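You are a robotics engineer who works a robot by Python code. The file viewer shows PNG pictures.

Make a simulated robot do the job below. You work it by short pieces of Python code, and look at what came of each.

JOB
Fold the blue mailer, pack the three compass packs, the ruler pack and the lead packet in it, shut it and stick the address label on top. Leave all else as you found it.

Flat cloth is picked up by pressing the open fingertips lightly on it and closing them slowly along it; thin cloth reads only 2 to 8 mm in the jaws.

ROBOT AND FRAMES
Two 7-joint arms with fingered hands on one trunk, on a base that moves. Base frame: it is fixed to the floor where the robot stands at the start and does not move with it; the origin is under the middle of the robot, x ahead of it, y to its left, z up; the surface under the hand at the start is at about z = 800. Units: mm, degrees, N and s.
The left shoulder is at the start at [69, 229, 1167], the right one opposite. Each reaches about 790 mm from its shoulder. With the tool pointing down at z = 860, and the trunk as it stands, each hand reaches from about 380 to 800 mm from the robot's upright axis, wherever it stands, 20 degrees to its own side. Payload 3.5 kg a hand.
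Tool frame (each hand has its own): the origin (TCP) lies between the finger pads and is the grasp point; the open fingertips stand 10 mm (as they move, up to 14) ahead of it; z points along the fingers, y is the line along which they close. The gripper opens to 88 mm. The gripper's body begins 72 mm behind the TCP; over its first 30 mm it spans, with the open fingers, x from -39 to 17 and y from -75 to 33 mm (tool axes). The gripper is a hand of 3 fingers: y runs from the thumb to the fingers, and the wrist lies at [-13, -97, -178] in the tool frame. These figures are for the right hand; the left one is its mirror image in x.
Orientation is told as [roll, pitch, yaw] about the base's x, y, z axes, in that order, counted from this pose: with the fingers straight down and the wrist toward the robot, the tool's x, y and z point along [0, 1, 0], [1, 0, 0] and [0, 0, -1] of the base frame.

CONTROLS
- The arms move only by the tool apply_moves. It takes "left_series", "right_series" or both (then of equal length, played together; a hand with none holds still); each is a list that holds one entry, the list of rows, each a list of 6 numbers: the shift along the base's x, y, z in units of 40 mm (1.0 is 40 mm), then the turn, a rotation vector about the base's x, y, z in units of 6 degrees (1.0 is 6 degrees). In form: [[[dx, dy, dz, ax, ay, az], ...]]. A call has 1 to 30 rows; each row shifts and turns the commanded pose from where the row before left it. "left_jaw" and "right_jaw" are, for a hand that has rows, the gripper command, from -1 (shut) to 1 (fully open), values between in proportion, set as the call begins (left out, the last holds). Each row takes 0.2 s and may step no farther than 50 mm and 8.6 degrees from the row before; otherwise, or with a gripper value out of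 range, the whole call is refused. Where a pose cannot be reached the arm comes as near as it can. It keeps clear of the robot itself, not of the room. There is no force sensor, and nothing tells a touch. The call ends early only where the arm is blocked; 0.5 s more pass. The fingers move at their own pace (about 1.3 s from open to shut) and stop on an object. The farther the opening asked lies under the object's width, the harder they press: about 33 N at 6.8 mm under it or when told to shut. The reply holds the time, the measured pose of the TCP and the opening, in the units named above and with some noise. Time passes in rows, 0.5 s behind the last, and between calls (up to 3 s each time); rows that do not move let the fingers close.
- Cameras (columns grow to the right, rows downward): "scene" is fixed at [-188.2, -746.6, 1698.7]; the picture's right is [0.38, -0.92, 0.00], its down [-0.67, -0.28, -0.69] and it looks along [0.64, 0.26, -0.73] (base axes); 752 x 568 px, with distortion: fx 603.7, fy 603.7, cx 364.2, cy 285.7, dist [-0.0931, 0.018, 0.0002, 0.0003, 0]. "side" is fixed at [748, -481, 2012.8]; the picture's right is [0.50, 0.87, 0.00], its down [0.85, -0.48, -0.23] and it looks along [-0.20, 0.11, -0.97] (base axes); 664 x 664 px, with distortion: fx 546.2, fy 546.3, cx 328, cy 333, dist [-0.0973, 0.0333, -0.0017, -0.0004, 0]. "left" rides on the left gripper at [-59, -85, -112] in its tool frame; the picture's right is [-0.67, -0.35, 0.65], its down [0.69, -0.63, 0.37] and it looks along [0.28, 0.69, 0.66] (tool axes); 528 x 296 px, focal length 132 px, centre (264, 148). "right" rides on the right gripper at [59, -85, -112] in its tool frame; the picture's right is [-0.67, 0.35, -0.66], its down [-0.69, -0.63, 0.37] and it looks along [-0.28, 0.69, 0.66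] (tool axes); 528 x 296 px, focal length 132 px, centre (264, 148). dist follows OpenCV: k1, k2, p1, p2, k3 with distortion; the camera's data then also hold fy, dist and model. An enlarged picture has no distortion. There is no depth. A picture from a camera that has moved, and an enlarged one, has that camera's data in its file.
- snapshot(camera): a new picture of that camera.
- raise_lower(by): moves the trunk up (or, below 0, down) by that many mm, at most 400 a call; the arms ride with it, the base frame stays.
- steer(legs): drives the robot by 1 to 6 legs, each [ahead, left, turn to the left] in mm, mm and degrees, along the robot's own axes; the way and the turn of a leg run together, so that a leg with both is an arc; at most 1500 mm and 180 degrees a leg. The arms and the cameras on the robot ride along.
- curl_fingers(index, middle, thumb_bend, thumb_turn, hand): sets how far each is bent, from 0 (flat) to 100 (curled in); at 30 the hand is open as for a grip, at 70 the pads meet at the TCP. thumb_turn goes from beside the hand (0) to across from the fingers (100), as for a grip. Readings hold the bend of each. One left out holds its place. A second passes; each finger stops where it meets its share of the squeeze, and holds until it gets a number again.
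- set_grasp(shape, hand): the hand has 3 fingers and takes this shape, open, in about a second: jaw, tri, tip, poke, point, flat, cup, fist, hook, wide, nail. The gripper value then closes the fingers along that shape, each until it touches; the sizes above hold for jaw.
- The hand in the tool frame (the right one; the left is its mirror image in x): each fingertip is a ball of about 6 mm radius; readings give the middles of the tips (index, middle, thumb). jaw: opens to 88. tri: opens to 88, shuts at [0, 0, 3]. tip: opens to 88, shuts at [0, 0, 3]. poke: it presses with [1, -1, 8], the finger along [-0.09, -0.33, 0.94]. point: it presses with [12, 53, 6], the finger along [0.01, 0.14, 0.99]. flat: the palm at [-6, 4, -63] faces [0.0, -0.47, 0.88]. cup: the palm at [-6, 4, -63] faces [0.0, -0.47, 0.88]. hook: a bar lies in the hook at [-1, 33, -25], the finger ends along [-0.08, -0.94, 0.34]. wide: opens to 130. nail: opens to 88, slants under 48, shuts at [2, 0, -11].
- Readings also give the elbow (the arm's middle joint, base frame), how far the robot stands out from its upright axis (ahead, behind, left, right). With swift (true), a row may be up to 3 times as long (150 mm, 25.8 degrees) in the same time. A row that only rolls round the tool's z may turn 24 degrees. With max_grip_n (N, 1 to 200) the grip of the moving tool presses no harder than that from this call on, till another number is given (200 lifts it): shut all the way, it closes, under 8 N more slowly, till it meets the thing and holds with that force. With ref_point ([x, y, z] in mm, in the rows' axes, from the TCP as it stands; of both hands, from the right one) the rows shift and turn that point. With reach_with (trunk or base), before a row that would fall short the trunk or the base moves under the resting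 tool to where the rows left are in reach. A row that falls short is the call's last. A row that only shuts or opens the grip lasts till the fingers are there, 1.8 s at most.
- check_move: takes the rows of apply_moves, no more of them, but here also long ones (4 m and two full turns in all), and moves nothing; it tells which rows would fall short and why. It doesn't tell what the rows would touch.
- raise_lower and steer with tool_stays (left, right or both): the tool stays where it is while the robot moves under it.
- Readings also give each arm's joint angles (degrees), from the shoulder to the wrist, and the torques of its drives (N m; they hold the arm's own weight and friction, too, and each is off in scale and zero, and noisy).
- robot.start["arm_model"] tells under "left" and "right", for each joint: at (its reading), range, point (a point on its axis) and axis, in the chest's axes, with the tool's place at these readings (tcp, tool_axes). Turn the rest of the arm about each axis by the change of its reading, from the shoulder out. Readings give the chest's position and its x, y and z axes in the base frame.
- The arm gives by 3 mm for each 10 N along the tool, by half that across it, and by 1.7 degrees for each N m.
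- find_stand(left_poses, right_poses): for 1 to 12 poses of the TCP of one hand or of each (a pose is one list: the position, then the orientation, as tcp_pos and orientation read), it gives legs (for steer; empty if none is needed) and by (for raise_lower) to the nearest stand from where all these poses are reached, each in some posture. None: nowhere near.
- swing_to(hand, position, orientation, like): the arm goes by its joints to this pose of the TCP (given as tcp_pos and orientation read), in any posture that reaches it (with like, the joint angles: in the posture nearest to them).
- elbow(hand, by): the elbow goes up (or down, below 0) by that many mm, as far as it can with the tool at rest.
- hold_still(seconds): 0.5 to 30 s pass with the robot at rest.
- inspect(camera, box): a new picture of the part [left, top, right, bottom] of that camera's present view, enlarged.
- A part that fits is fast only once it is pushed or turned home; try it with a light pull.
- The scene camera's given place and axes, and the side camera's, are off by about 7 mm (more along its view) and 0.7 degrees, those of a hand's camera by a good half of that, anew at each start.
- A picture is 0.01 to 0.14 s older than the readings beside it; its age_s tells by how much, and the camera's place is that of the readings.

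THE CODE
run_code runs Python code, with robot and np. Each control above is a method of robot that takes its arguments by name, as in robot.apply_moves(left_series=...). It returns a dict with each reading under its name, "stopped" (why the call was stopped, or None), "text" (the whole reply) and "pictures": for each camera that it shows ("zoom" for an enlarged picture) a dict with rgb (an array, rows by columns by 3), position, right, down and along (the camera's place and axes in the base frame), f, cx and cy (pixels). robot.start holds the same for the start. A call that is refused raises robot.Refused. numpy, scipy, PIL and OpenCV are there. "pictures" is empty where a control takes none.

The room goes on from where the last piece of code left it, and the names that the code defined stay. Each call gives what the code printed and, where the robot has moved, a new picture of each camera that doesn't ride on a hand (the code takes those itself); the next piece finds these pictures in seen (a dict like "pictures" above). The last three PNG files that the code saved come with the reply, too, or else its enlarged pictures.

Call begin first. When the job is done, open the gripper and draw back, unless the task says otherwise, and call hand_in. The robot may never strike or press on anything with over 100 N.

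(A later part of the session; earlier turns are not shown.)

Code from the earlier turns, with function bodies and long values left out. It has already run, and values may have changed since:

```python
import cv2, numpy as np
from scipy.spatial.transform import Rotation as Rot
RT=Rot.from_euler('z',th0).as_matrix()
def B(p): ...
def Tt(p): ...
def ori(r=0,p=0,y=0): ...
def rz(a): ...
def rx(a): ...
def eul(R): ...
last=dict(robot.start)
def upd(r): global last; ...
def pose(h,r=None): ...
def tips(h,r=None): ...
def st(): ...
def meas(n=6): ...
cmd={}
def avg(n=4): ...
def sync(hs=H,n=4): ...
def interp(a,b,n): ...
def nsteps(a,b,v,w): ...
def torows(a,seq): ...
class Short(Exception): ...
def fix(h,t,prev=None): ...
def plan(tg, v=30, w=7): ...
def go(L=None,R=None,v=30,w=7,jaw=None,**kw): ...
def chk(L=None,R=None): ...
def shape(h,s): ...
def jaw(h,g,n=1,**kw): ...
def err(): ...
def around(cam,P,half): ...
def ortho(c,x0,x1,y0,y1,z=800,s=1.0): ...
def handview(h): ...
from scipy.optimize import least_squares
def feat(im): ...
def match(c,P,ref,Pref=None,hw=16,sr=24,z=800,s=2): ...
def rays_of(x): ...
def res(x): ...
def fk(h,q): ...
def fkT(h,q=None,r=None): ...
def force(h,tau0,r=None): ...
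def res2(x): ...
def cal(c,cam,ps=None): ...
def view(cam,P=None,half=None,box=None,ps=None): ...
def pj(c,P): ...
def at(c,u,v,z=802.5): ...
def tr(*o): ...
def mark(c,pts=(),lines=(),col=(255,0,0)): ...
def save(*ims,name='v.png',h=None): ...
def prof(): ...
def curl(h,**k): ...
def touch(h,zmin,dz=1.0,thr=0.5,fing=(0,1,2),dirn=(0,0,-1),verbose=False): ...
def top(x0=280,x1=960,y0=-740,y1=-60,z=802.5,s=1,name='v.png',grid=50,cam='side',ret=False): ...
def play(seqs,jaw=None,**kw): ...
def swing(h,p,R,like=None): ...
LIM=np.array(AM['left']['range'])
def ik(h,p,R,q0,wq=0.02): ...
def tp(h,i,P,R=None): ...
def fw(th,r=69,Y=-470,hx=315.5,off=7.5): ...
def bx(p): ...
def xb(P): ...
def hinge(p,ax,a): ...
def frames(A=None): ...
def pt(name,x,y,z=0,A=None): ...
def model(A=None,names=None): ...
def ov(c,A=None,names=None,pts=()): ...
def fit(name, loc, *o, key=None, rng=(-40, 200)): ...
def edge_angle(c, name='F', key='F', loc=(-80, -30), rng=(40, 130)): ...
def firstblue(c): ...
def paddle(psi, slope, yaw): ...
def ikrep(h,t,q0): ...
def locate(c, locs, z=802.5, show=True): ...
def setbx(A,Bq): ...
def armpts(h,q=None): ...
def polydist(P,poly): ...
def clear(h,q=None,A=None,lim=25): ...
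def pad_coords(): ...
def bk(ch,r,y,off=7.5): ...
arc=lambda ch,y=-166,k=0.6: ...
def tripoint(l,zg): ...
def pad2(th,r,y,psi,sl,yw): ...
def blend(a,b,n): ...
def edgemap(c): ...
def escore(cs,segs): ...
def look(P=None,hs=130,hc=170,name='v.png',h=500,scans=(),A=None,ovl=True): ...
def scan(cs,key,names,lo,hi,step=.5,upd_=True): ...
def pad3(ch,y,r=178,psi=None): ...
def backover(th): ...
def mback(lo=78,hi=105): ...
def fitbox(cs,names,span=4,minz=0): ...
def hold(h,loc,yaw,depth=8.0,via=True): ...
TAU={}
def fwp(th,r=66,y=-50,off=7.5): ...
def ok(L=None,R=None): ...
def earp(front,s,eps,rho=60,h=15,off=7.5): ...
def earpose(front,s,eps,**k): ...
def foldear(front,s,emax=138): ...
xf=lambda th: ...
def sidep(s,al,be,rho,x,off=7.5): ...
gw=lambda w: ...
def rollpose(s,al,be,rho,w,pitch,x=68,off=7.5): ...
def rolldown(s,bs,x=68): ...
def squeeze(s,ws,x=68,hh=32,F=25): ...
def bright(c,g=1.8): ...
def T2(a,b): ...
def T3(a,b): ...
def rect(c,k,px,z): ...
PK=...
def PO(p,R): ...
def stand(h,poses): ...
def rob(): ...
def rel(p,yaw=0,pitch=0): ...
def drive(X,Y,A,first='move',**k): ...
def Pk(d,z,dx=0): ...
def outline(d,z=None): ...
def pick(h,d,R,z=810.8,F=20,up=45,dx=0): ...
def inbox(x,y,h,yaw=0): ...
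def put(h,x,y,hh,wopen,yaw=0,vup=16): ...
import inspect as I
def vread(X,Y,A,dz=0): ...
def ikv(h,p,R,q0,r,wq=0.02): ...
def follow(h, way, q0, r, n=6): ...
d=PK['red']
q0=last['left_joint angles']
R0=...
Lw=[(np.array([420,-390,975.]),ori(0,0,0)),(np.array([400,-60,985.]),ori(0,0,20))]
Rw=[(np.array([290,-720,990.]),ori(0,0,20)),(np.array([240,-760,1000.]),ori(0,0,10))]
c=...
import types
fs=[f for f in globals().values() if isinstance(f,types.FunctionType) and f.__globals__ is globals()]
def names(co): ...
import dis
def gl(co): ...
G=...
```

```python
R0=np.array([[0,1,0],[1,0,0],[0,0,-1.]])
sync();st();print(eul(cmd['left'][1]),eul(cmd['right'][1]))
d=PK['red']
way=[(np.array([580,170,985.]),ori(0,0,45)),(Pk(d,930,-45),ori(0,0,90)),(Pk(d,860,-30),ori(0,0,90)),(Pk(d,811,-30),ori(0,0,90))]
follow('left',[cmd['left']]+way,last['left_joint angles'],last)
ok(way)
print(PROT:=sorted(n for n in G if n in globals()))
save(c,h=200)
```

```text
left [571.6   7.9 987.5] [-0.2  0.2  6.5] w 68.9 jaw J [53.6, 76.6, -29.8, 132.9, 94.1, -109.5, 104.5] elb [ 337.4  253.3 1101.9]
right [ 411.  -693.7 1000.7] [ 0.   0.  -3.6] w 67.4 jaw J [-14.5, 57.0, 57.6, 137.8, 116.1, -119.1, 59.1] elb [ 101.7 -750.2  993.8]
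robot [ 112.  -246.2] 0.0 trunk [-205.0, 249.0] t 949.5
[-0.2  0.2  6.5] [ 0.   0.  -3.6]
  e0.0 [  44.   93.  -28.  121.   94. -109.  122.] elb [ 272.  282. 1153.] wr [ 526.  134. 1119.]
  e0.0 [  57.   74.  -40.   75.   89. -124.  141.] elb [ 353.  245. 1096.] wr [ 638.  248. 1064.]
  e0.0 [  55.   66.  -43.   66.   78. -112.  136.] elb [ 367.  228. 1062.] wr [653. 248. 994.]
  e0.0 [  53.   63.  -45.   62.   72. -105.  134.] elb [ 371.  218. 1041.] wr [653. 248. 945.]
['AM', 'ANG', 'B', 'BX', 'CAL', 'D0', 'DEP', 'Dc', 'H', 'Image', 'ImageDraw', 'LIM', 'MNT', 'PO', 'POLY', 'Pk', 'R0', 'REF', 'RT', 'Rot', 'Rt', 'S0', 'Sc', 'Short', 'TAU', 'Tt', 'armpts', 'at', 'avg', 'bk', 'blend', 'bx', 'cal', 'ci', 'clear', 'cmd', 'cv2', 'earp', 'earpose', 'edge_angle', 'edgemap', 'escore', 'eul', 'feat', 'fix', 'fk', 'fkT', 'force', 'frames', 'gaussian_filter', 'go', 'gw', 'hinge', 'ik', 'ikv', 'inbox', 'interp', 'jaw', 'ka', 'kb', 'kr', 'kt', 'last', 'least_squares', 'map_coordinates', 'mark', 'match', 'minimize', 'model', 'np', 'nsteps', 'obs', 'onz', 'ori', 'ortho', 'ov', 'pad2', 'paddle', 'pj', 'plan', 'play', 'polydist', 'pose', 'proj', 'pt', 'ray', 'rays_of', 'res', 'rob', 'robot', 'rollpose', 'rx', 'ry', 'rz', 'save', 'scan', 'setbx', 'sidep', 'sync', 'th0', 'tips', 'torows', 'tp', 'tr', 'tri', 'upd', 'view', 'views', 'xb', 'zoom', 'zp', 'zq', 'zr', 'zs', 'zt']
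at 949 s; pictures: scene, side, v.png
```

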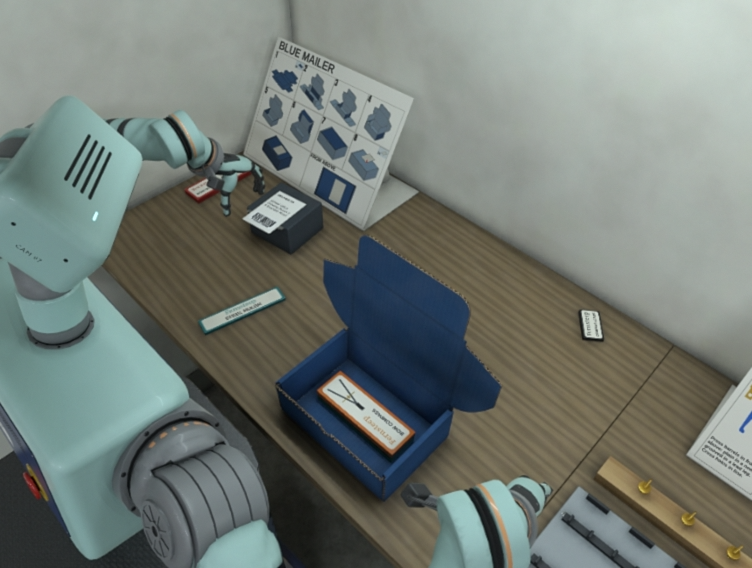

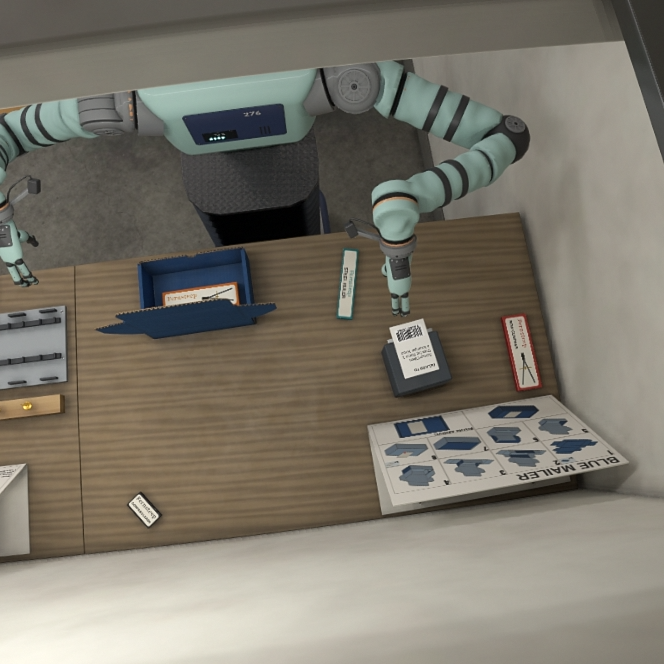

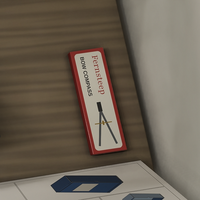

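```python
c=view('side',Pk(PK['red'],812),70);print(c['rgb'].shape)
s=c['rgb'].shape[0]/500
for u,v in ((292,5),(330,175),(378,400)): print(at(c,u*s,v*s,800.5))
way=[(np.array([570,150,985.]),ori(0,0,45)),(Pk(d,935,-45)+[0,-30,0],ori(0,0,90))]
go(way,v=30);st()
c3=view('left',box=[0,0,528,296])
c=view('side',Pk(PK['red'],850),80)
save(mark(c,outline(PK['red'],813)),mark(c3,outline(PK['red'],813)),h=500)
```

```text
(664, 664, 3)
[530.5 383.6 800.5]
[650.9 382.5 800.5]
[802.4 379.7 800.5]
left [652.5 281.  933. ] [ 0.  0. 90.] w 68.9 jaw J [60.1, 74.2, -43.4, 80.0, 94.6, -129.2, 148.9] elb [ 358.6  239.8 1103.1]
right [ 411.1 -693.4 1000.9] [ 0.   0.  -3.6] w 67.4 jaw J [-14.7, 57.3, 58.2, 137.9, 116.6, -119.1, 59.3] elb [ 101.1 -750.2  991.3]
robot [ 112.  -246.2] 0.0 trunk [-205.0, 249.0] t 953.1
at 953 s; pictures: scene, side, v.png
```

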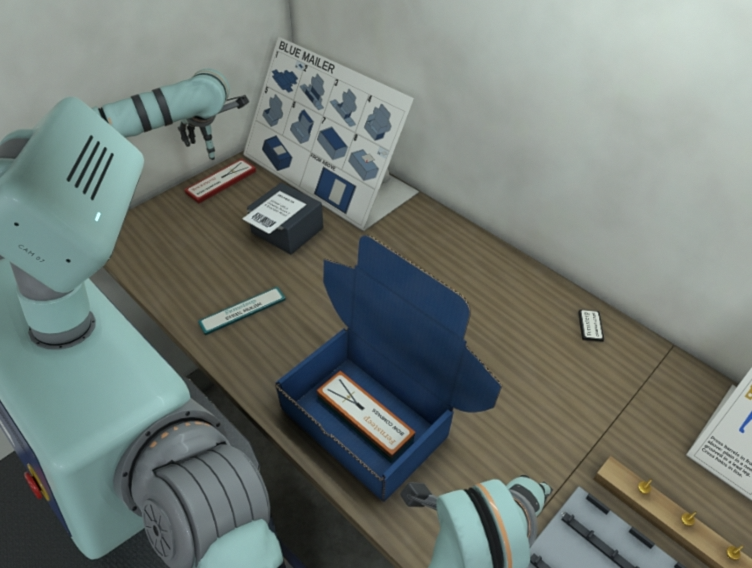

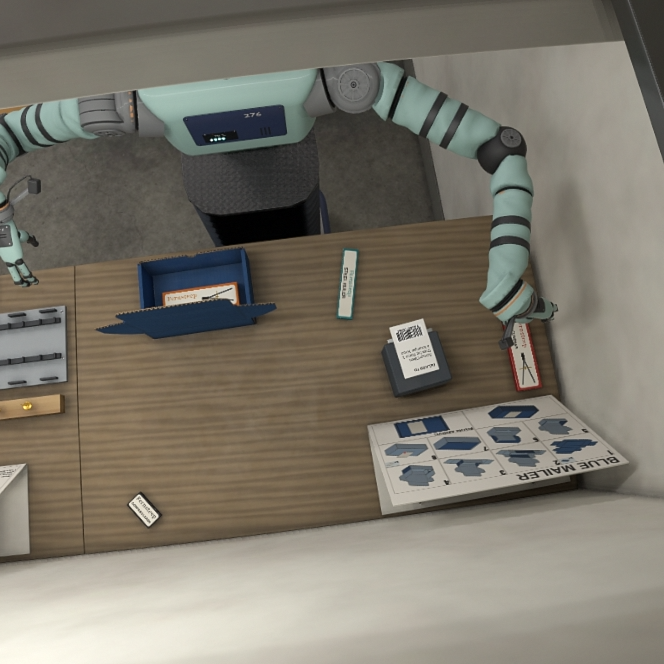

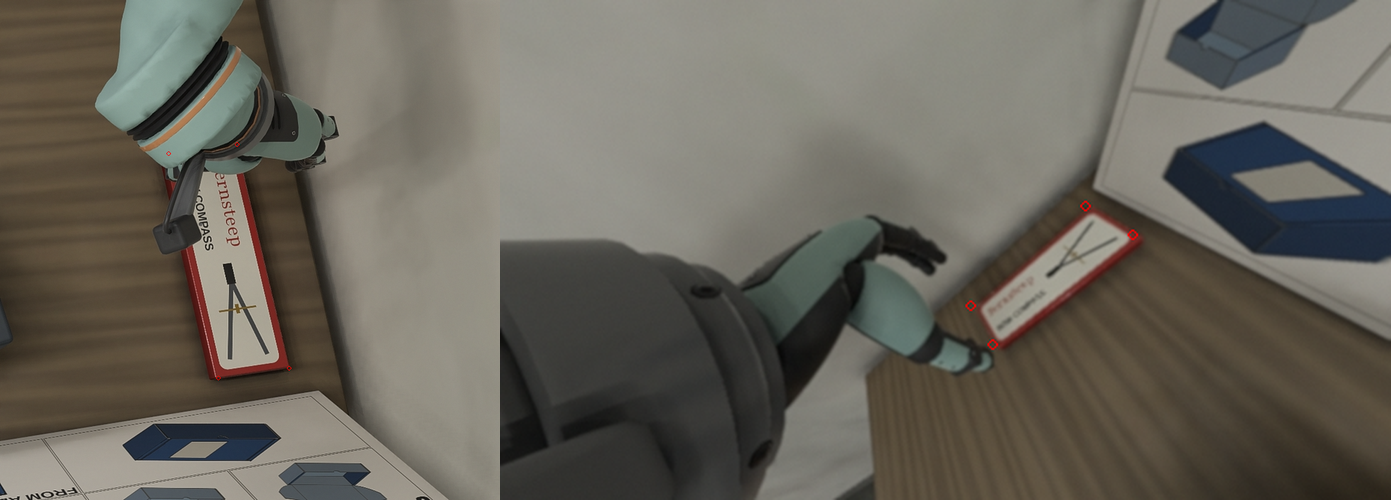

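```python
c3=view('left',box=[270,105,400,220]);c1=view('scene',Pk(PK['red'],812),45)
print(c3['rgb'].shape,c1['rgb'].shape)
save(mark(c3,outline(PK['red'],813)),mark(c1,outline(PK['red'],813)),h=600)
```

```text
(296, 528, 3) (567, 752, 3)
at 953 s; pictures: v.png
```

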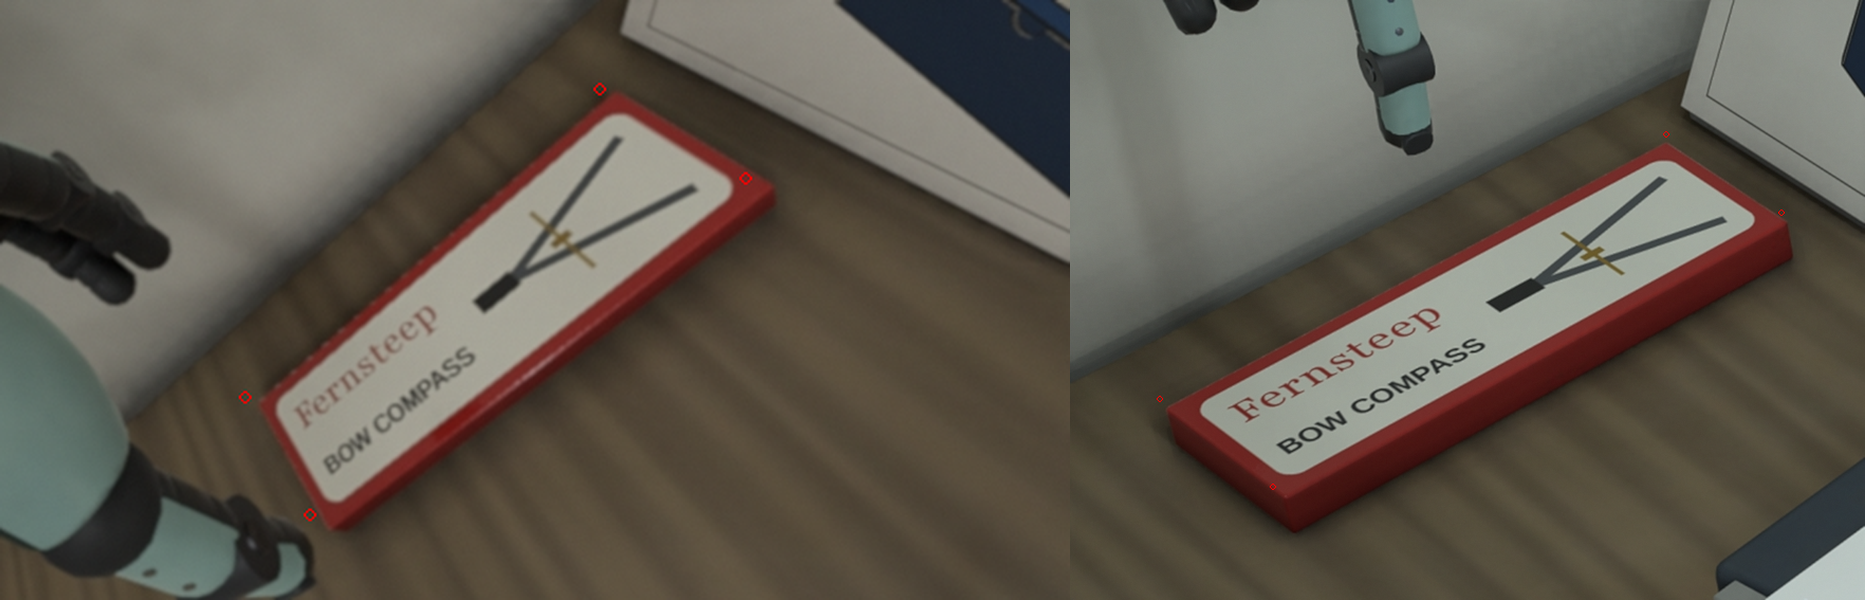

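```python
s3=296/600;s1=567/600
A3=np.array([at(c3,u*s3,v*s3,813) for u,v in ((260,404),(617,92),(775,185),(331,526))])
A1=np.array([at(c1,(u-1070)*s1,v*s1,813) for u,v in ((1167,408),(1668,142),(1788,220),(1293,497))])
print(A3,A3.mean(0));print(A1,A1.mean(0))
cc=(A3.mean(0)*0.6+A1.mean(0)*0.4);PK['red']['c'][:2]=cc[:2]
e=(A3[1]+A3[2]-A3[0]-A3[3])+(A1[1]+A1[2]-A1[0]-A1[3]);PK['red']['an']=np.degrees(np.arctan2(e[1],e[0]));print(PK['red'])
d=PK['red'];Rg=ori(0,0,90+d['an'])
go([(Pk(d,860,-20),Rg)],v=14);go([(Pk(d,830,-20),Rg)],v=8);st()
c3=view('left',box=[200,90,420,250]);c1=view('scene',Pk(PK['red'],830),45)
save(mark(c3,outline(PK['red'],813)),mark(c1,outline(PK['red'],813)),h=500)
```

```text
[[613.6 331.1 813. ]
 [784.3 333.7 813. ]
 [785.4 279.  813. ]
 [615.  277.3 813. ]] [699.6 305.3 813. ]
[[608.7 333.5 813. ]
 [780.6 335.7 813. ]
 [781.6 281.2 813. ]
 [610.9 277.1 813. ]] [695.4 306.9 813. ]
{'c': array([697.9, 305.9, 814. ]), 'L': np.float64(172.99105601323703), 'W': np.float64(53.418011565507236), 'an': np.float64(0.8793950923534661)}
left [678.  304.7 830. ] [ 0.2 -0.1 91.1] w 68.9 jaw J [57.1, 62.3, -45.8, 60.1, 74.9, -108.3, 134.6] elb [ 381.9  211.5 1051.9]
right [ 411.1 -693.3 1000.8] [ 0.   0.  -3.6] w 67.4 jaw J [-14.7, 57.3, 58.2, 137.9, 116.6, -119.1, 59.3] elb [ 100.3 -751.6  992.6]
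robot [ 112.  -246.2] 0.0 trunk [-205.0, 249.0] t 956.0
at 956 s; pictures: scene, side, v.png
```

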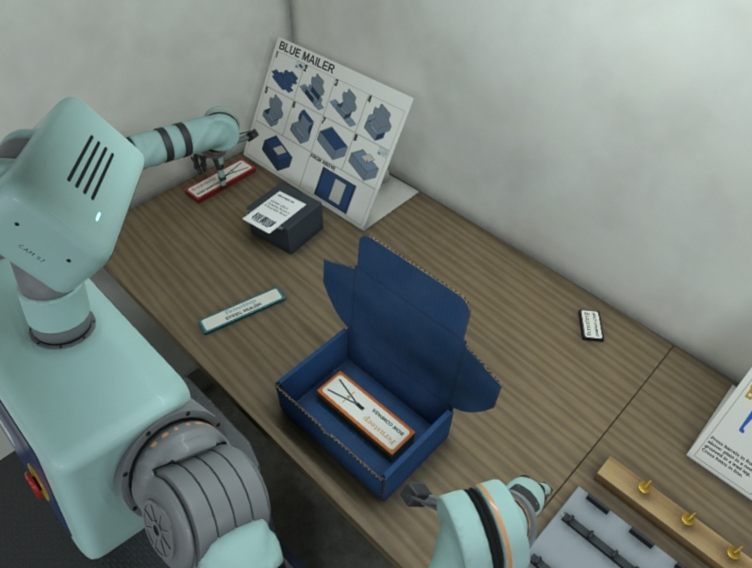

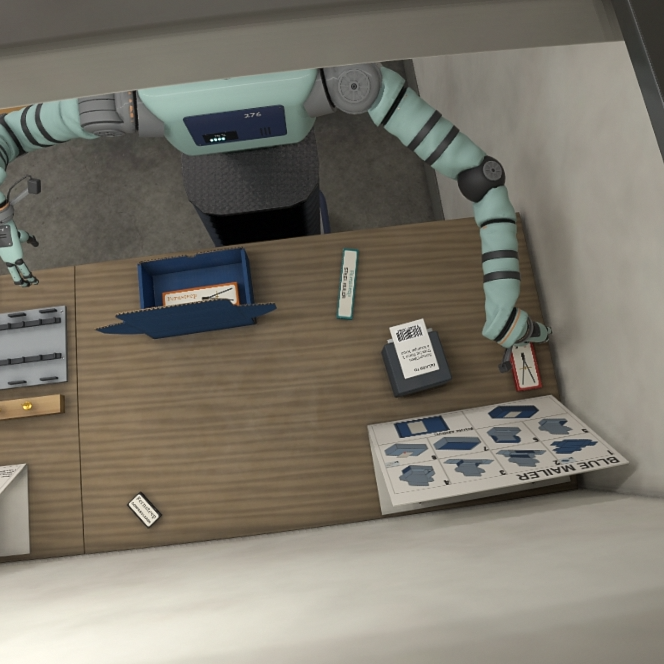

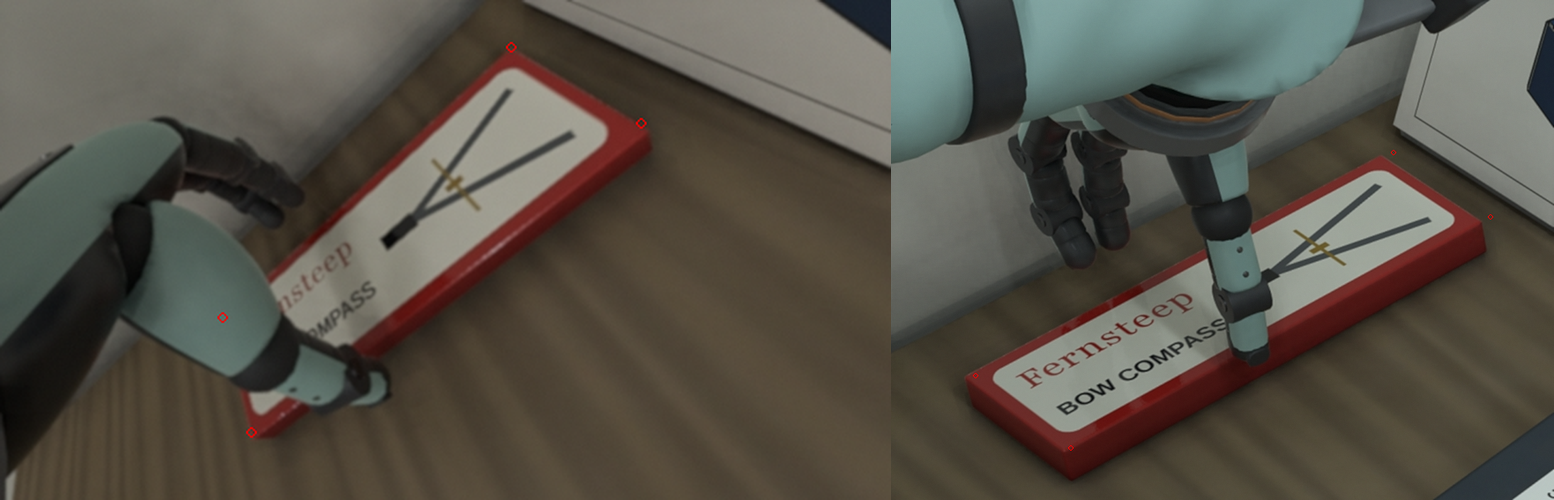

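```python
d['c'][1]-=0.7
pick('left',d,Rg,dx=-10,up=50)
c3=view('left',box=[200,90,420,250])
way=[(np.array([640,265,935.]),Rg),(np.array([560,120,975.]),ori(0,0,45)),(np.array([560,10,975.]),ori(0,0,5))]
follow('left',[cmd['left']]+way,last['left_joint angles'],last)
save(c3,h=400)
```

```text
tips z [807.7 806.9 808.1]
width 45.9 [[-5.2, 30.4, 3.3], [8.9, 31.2, 3.1], [0.2, -31.4, 3.3]]
width 45.9
  e0.0 [  60.   75.  -44.   85.   99. -134.  156.] elb [ 353.  247. 1102.] wr [ 628.  201. 1069.]
  e0.0 [  50.   88.  -32.  129.  100. -121.  138.] elb [ 293.  276. 1138.] wr [ 506.   84. 1109.]
  e0.0 [  49.   76.  -27.  135.   92. -109.  103.] elb [ 327.  259. 1088.] wr [ 495.   17. 1109.]
at 962 s; pictures: scene, side, v.png
```

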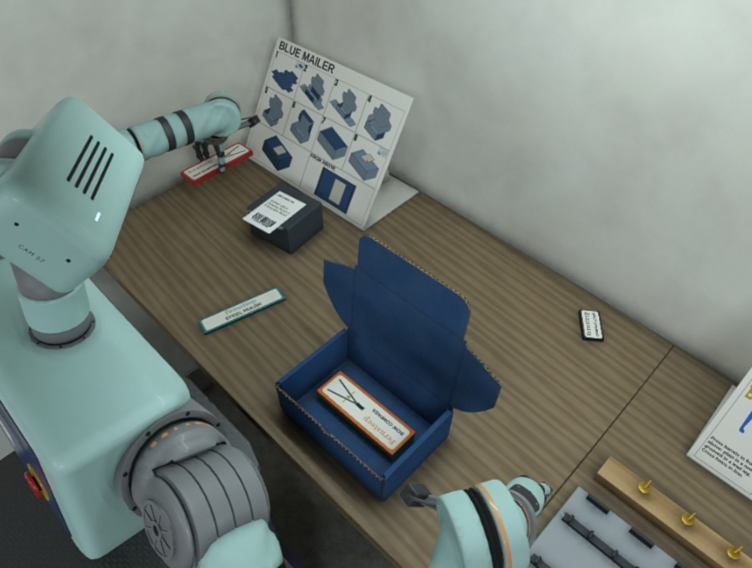

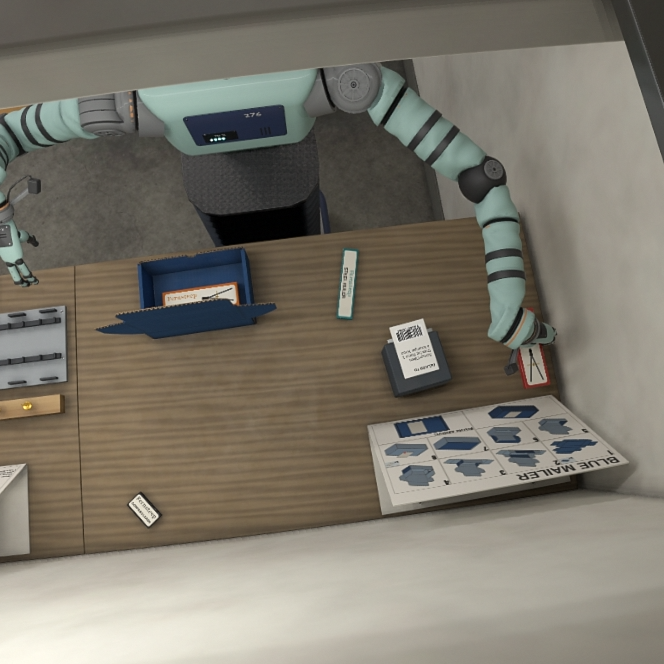

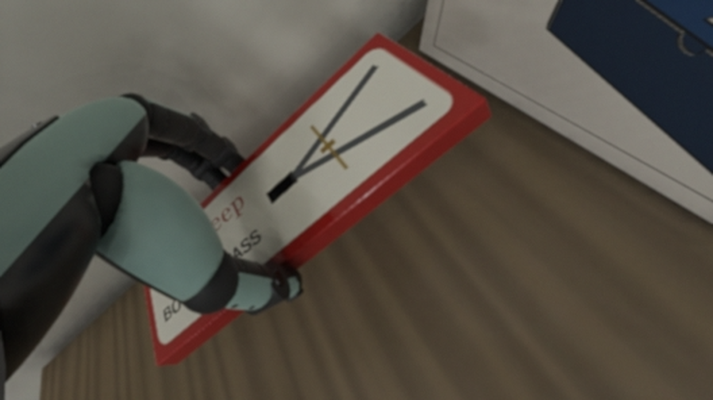

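```python
go(way,v=22,w=6);print(last['left_grip_width'])
drive(-60,-314,0)
way=[(np.array([420,-300,970.]),ori(0,0,1)),inbox(70,9,140),inbox(84,9,120)]
if ok(way): go(way,v=22)
st();c2,c1=look(ovl=False,hs=100,hc=120)
```

```text
45.3
robot [ -61.1 -311.2] -0.4
left [ 480.3 -390.5  922.5] [0.1 0.  1.1] w 44.8 jaw J [82.9, 15.8, -59.9, 85.5, 73.7, -115.7, 115.9] elb [ 311.2 -103.8 1057.8]
right [ 238.3 -761.4 1000.7] [ 0.1  0.  -3.6] w 67.4 jaw J [-14.6, 57.0, 57.7, 138.1, 116.2, -119.1, 59.2] elb [ -75.9 -817.1  992.3]
robot [ -61.1 -311.2] -0.4 trunk [-205.0, 250.0] t 974.3
at 974 s; pictures: scene, side, v.png
```

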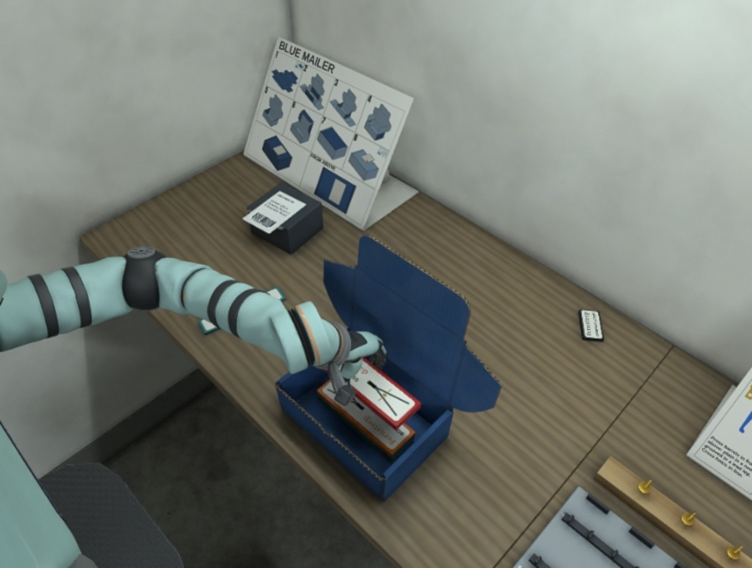

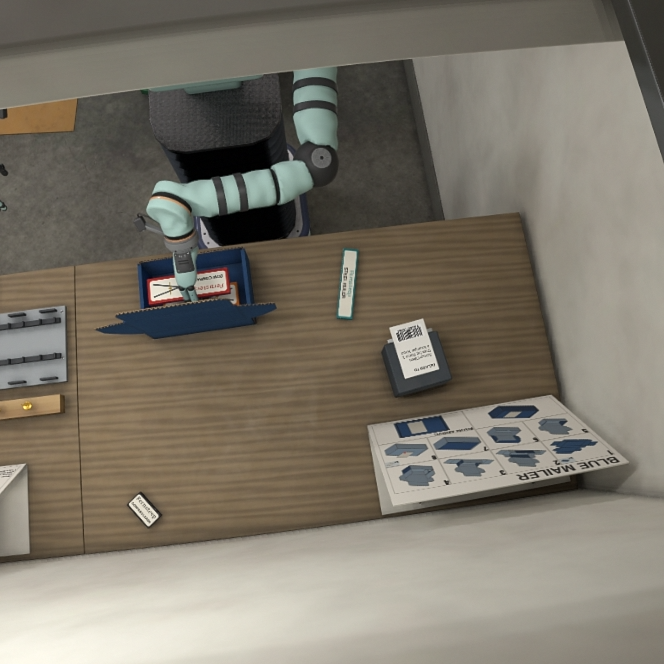

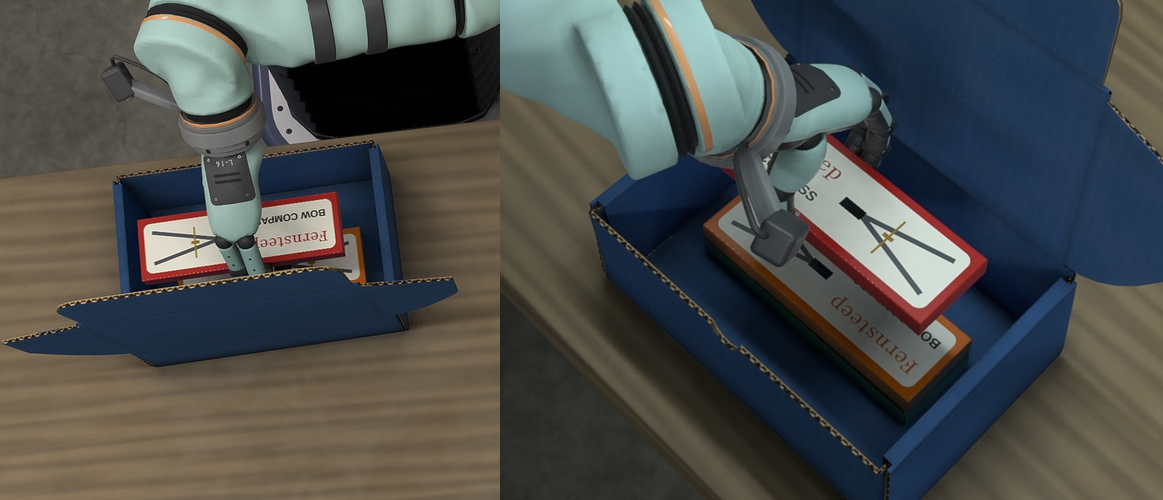

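```python
s2=c2['rgb'].shape[0]/500;s1=c1['rgb'].shape[0]/500
print(xb(np.array(tr((c2,138*s2,221*s2),(c1,(921-500)*s1,323*s1)))))
print(xb(np.array(tr((c2,143*s2,282*s2),(c1,(987-500)*s1,260*s1)))))
for hh in (112,124,136):
  print(hh,[xb(at(c2,u*s2,v*s2,800.5+hh)).round() for u,v in ((138,221),(338,193),(143,282),(343,256))])
c3=view('left',box=[130,60,430,296]);save(c3,h=500)
```

```text
Traceback (most recent call last):
  File "code117", line 2, in <module>
    print(xb(np.array(tr((c2,138*s2,221*s2),(c1,(921-500)*s1,323*s1)))))
             ~~~~~~~~^^^^^^^^^^^^^^^^^^^^^^^^^^^^^^^^^^^^^^^^^^^^^^^^^
ValueError: setting an array element with a sequence. The requested array has an inhomogeneous shape after 1 dimensions. The detected shape was (2,) + inhomogeneous part.
at 974 s; pictures: none, as the robot has not moved
```

```python
print(xb(tr((c2,138*s2,221*s2),(c1,(921-500)*s1,323*s1))[0]))
print(xb(tr((c2,143*s2,282*s2),(c1,(987-500)*s1,260*s1))[0]))
for hh in (112,124,136):
  print(hh,[xb(at(c2,u*s2,v*s2,800.5+hh)).round() for u,v in ((138,221),(338,193),(143,282),(343,256))])
c3=view('left',box=[130,60,430,296]);save(c3,h=500)
```

```text
[ 55.  -87.2 121.9]
[109.6 -87.3 120.4]
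112 [array([ 51., -90., 111.]), array([ 51.,  84., 111.]), array([107., -90., 111.]), array([109.,  82., 111.])]
124 [array([ 55., -87., 123.]), array([ 56.,  86., 123.]), array([111., -87., 123.]), array([113.,  84., 123.])]
136 [array([ 60., -83., 135.]), array([ 61.,  88., 135.]), array([115., -83., 135.]), array([117.,  86., 135.])]
at 974 s; pictures: v.png
```

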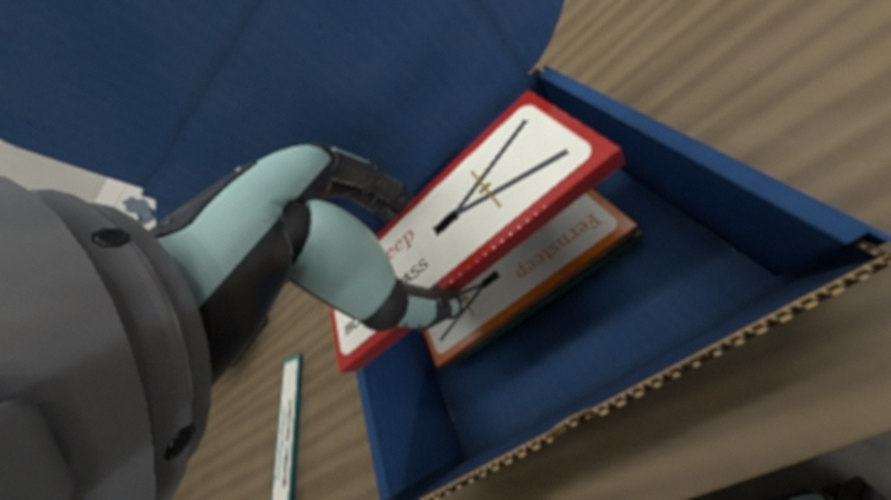

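```python
put('left',84.5,9.5,37.3,68)
st();c2,c1=look(ovl=False,hs=100,hc=120)
d=PK['ruler'];Rg=ori(0,0,-90+d['an'])
way=[(np.array([420,-330,960.]),ori(0,0,-10)),(np.array([440,-130,950.]),ori(0,0,-70)),(Pk(d,880),Rg),(Pk(d,800),Rg)]
follow('left',[cmd['left']]+way,last['left_joint angles'],last)
```

```text
left clear []
at [83.1  8.9 38. ] 44.6
68.4
left [ 469.7 -393.2  935.2] [0.1 0.  1.1] w 68.3 jaw J [82.8, 15.5, -57.6, 88.0, 76.3, -120.9, 118.5] elb [ 309.3 -105.5 1054.4]
right [ 238.2 -761.3 1000.7] [ 0.1  0.  -3.6] w 67.4 jaw J [-14.6, 57.0, 57.7, 138.1, 116.1, -119.1, 59.2] elb [ -75.9 -817.1  992.3]
robot [ -61.1 -311.2] -0.4 trunk [-205.0, 250.0] t 981.2
  e0.0 [  78.   29.  -54.  111.   85. -124.  116.] elb [ 307.  -27. 1053.] wr [ 359. -306. 1094.]
  e0.0 [  50.   51.  -19.  104.  115. -102.    7.] elb [ 210.  120. 1004.] wr [ 430.  -66. 1084.]
  e0.0 [  56.   45.  -20.   69.  134. -125.  -35.] elb [ 238.   86. 1002.] wr [ 508.    1. 1014.]
  e0.0 [  51.   38.  -18.   62.  122. -119.  -48.] elb [230.  65. 967.] wr [508.   1. 934.]
at 981 s; pictures: scene, side, v.png
```

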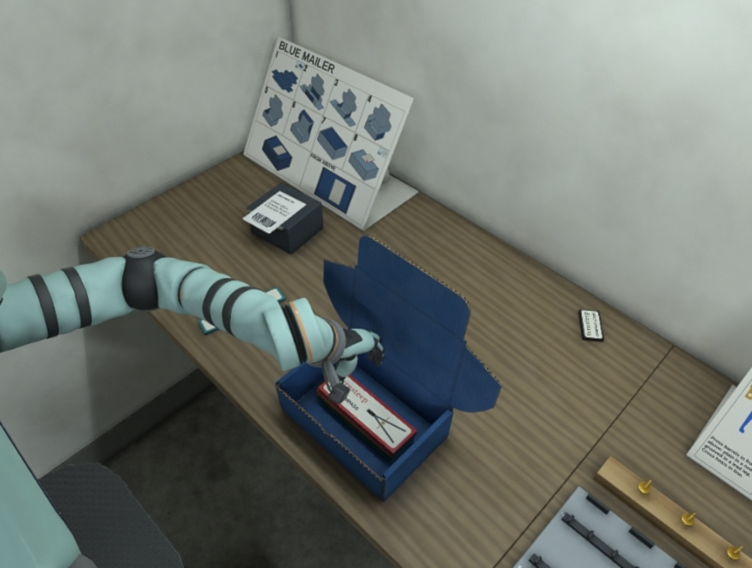

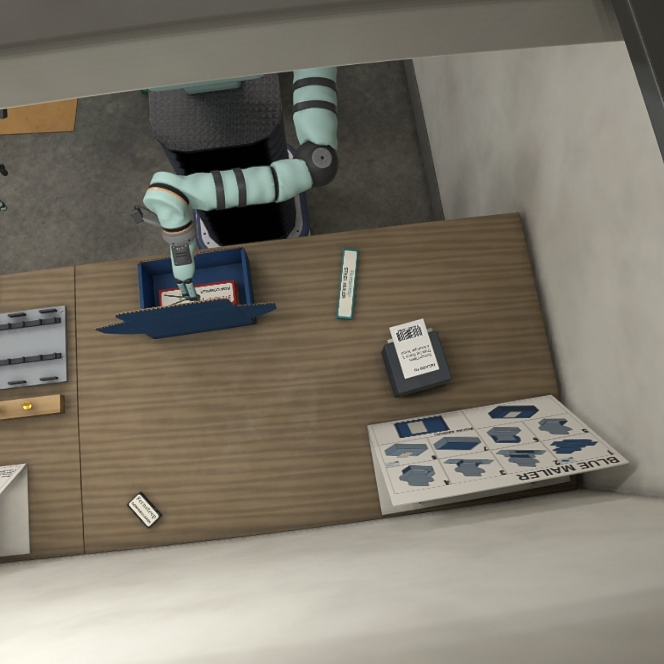

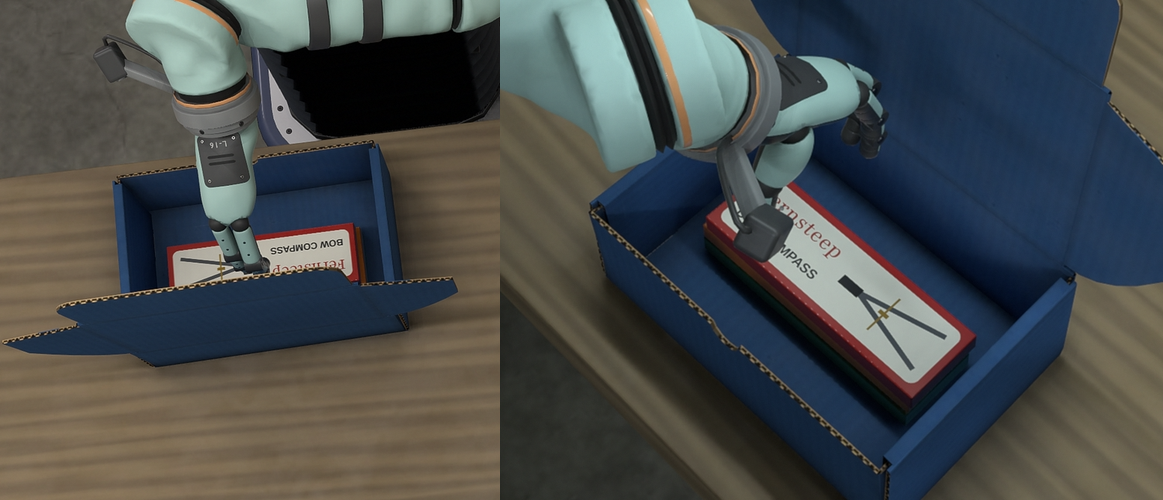

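```python
way=[(np.array([420,-330,960.]),ori(0,0,-10)),(np.array([440,-130,950.]),ori(0,0,-70)),(Pk(d,870),Rg)]
if ok(way):
    go(way,v=32,w=8);shape('left','nail');jaw('left',gw(46),n=3,max_grip_n=20);st();print(last['left_fingertips'])
    c3=view('left',box=[170,80,430,290]);c1=view('scene',Pk(d,812),55)
    save(mark(c3,outline(d,807)),mark(c1,outline(d,807)),h=560)
```

```text
left [480.6 -57.9 870.3] [   0.     0.1 -103.2] w 44.6 nail J [55.8, 47.3, -25.2, 70.0, 134.7, -119.2, -39.3] elb [ 233.5   95.5 1008. ]
right [ 239.6 -760.5 1001.4] [ 0.   0.  -3.6] w 67.4 jaw J [-14.7, 57.0, 57.9, 137.9, 116.4, -119.1, 59.1] elb [ -70.2 -818.1  992.5]
robot [ -61.1 -311.2] -0.4 trunk [-205.0, 250.0] t 987.7
[[0.0, 29.2, -10.5], [7.9, -2.7, -40.4], [0.5, -29.1, -11.7]]
at 988 s; pictures: scene, side, v.png
```

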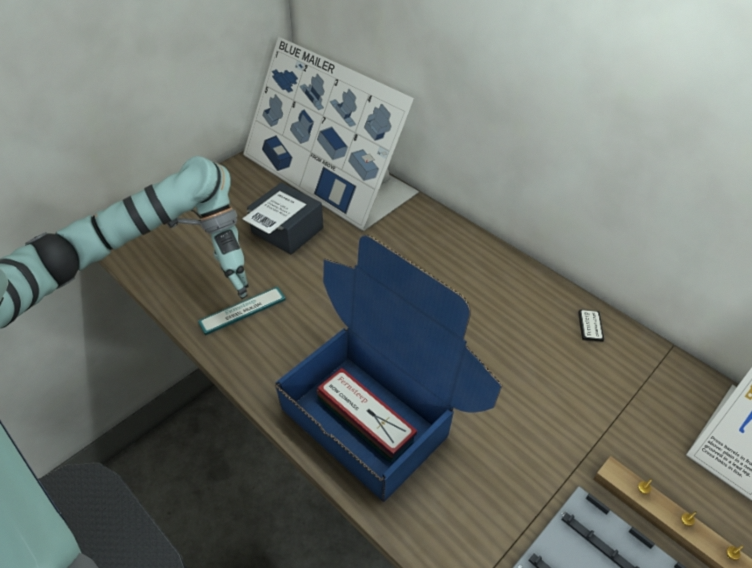

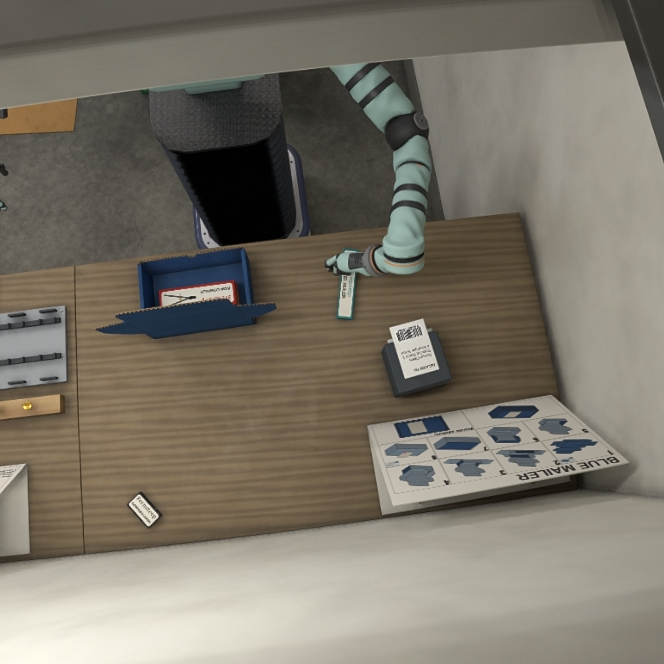

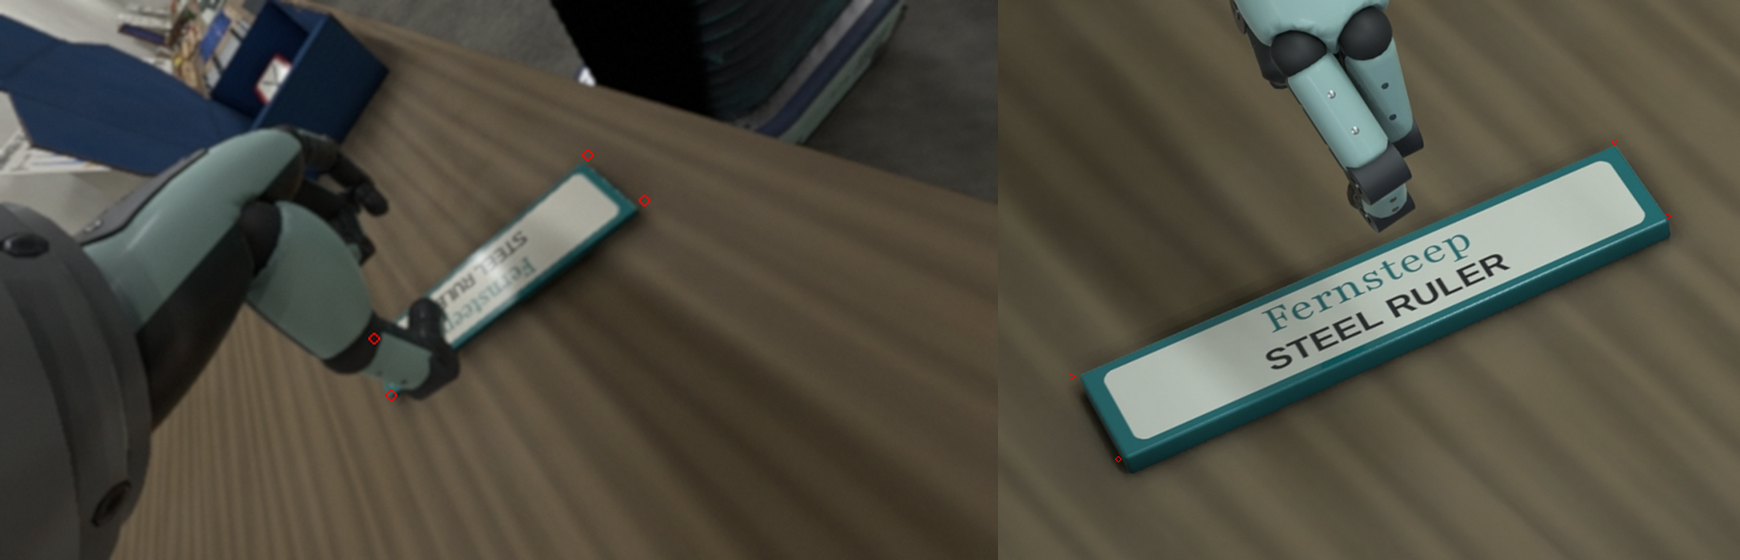

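```python
jaw('left',gw(47),n=2)
go([(Pk(d,812,2),Rg)],v=12);e=cmd['left'][0][2]-pose('left')[0][2];print(tips('left'),e,last['left_grip_width'])
go([(Pk(d,802,2),Rg)],v=4);TAU['left']=np.array(last['left_joint torques'])
go([(Pk(d,796,2),Rg)],v=2);print(tips('left')[[0,2]],force('left',TAU['left']))
c3=view('left',box=[170,80,370,260])
jaw('left',-1,n=8,max_grip_n=6);print(last['left_grip_width'],last['left_fingertips'],tips('left')[[0,2]])
c4=view('left',box=[170,80,370,260])
go([cmd['left'][0]+[0,0,24]],v=5);print(last['left_grip_width'])
c1=view('scene',Pk(d,822),55)
save(c3,c4,c1,h=400)
```

```text
[[474.4 -86.4 822.5]
 [489.1 -57.1 851.1]
 [487.3 -28.9 823.2]] -0.10000000000002274 47.7
[[474.7 -87.9 808.6]
 [487.6 -30.4 809.3]] [ 2.   0.6 -0.1]
31.2 [[-2.0, 20.1, -11.8], [8.1, -1.2, -49.4], [-1.2, -23.0, -12.3]] [[474.8 -78.5 810.2]
 [485.5 -36.8 810.9]]
31.2
at 996 s; pictures: scene, side, v.png
```

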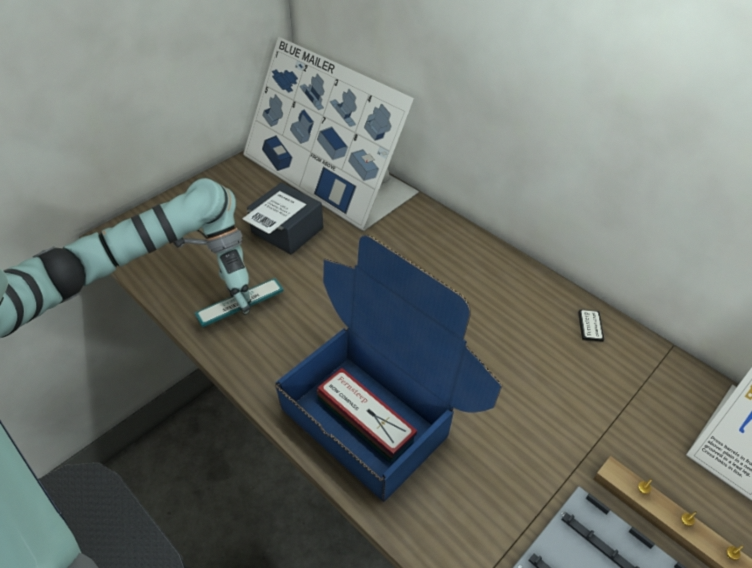

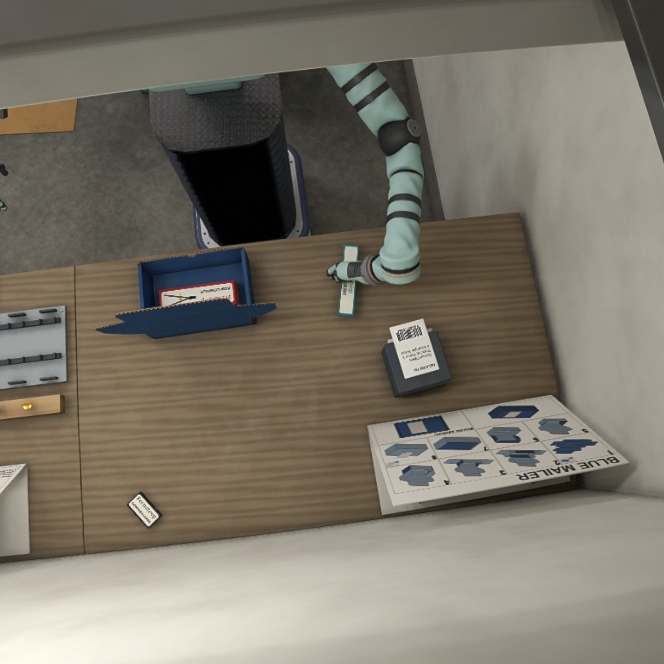

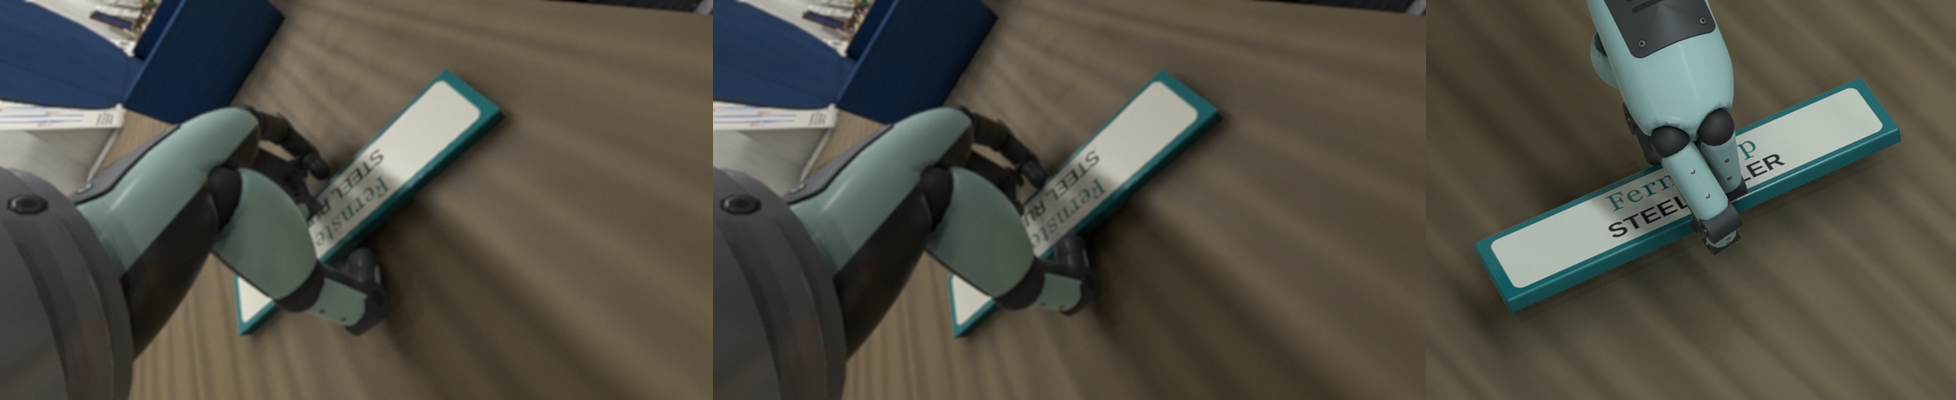

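```python
c3=view('left',box=[205,150,315,240]);c1=view('scene',Pk(d,826),55);c2=view('side',Pk(d,826),50)
save(c3,mark(c1,outline(d,831)),mark(c2,outline(d,831)),h=480);st()
```

```text
left [481.5 -57.3 821. ] [  -0.2    0.2 -103.3] w 31.2 nail J [53.0, 43.3, -24.7, 65.2, 128.4, -115.8, -46.4] elb [231.3  81.6 985.3]
right [ 239.6 -760.5 1001.4] [ 0.   0.  -3.6] w 67.4 jaw J [-14.7, 57.0, 57.9, 137.9, 116.4, -119.1, 59.1] elb [ -70.2 -818.1  992.5]
robot [ -61.1 -311.2] -0.4 trunk [-205.0, 250.0] t 996.0
at 996 s; pictures: v.png
```

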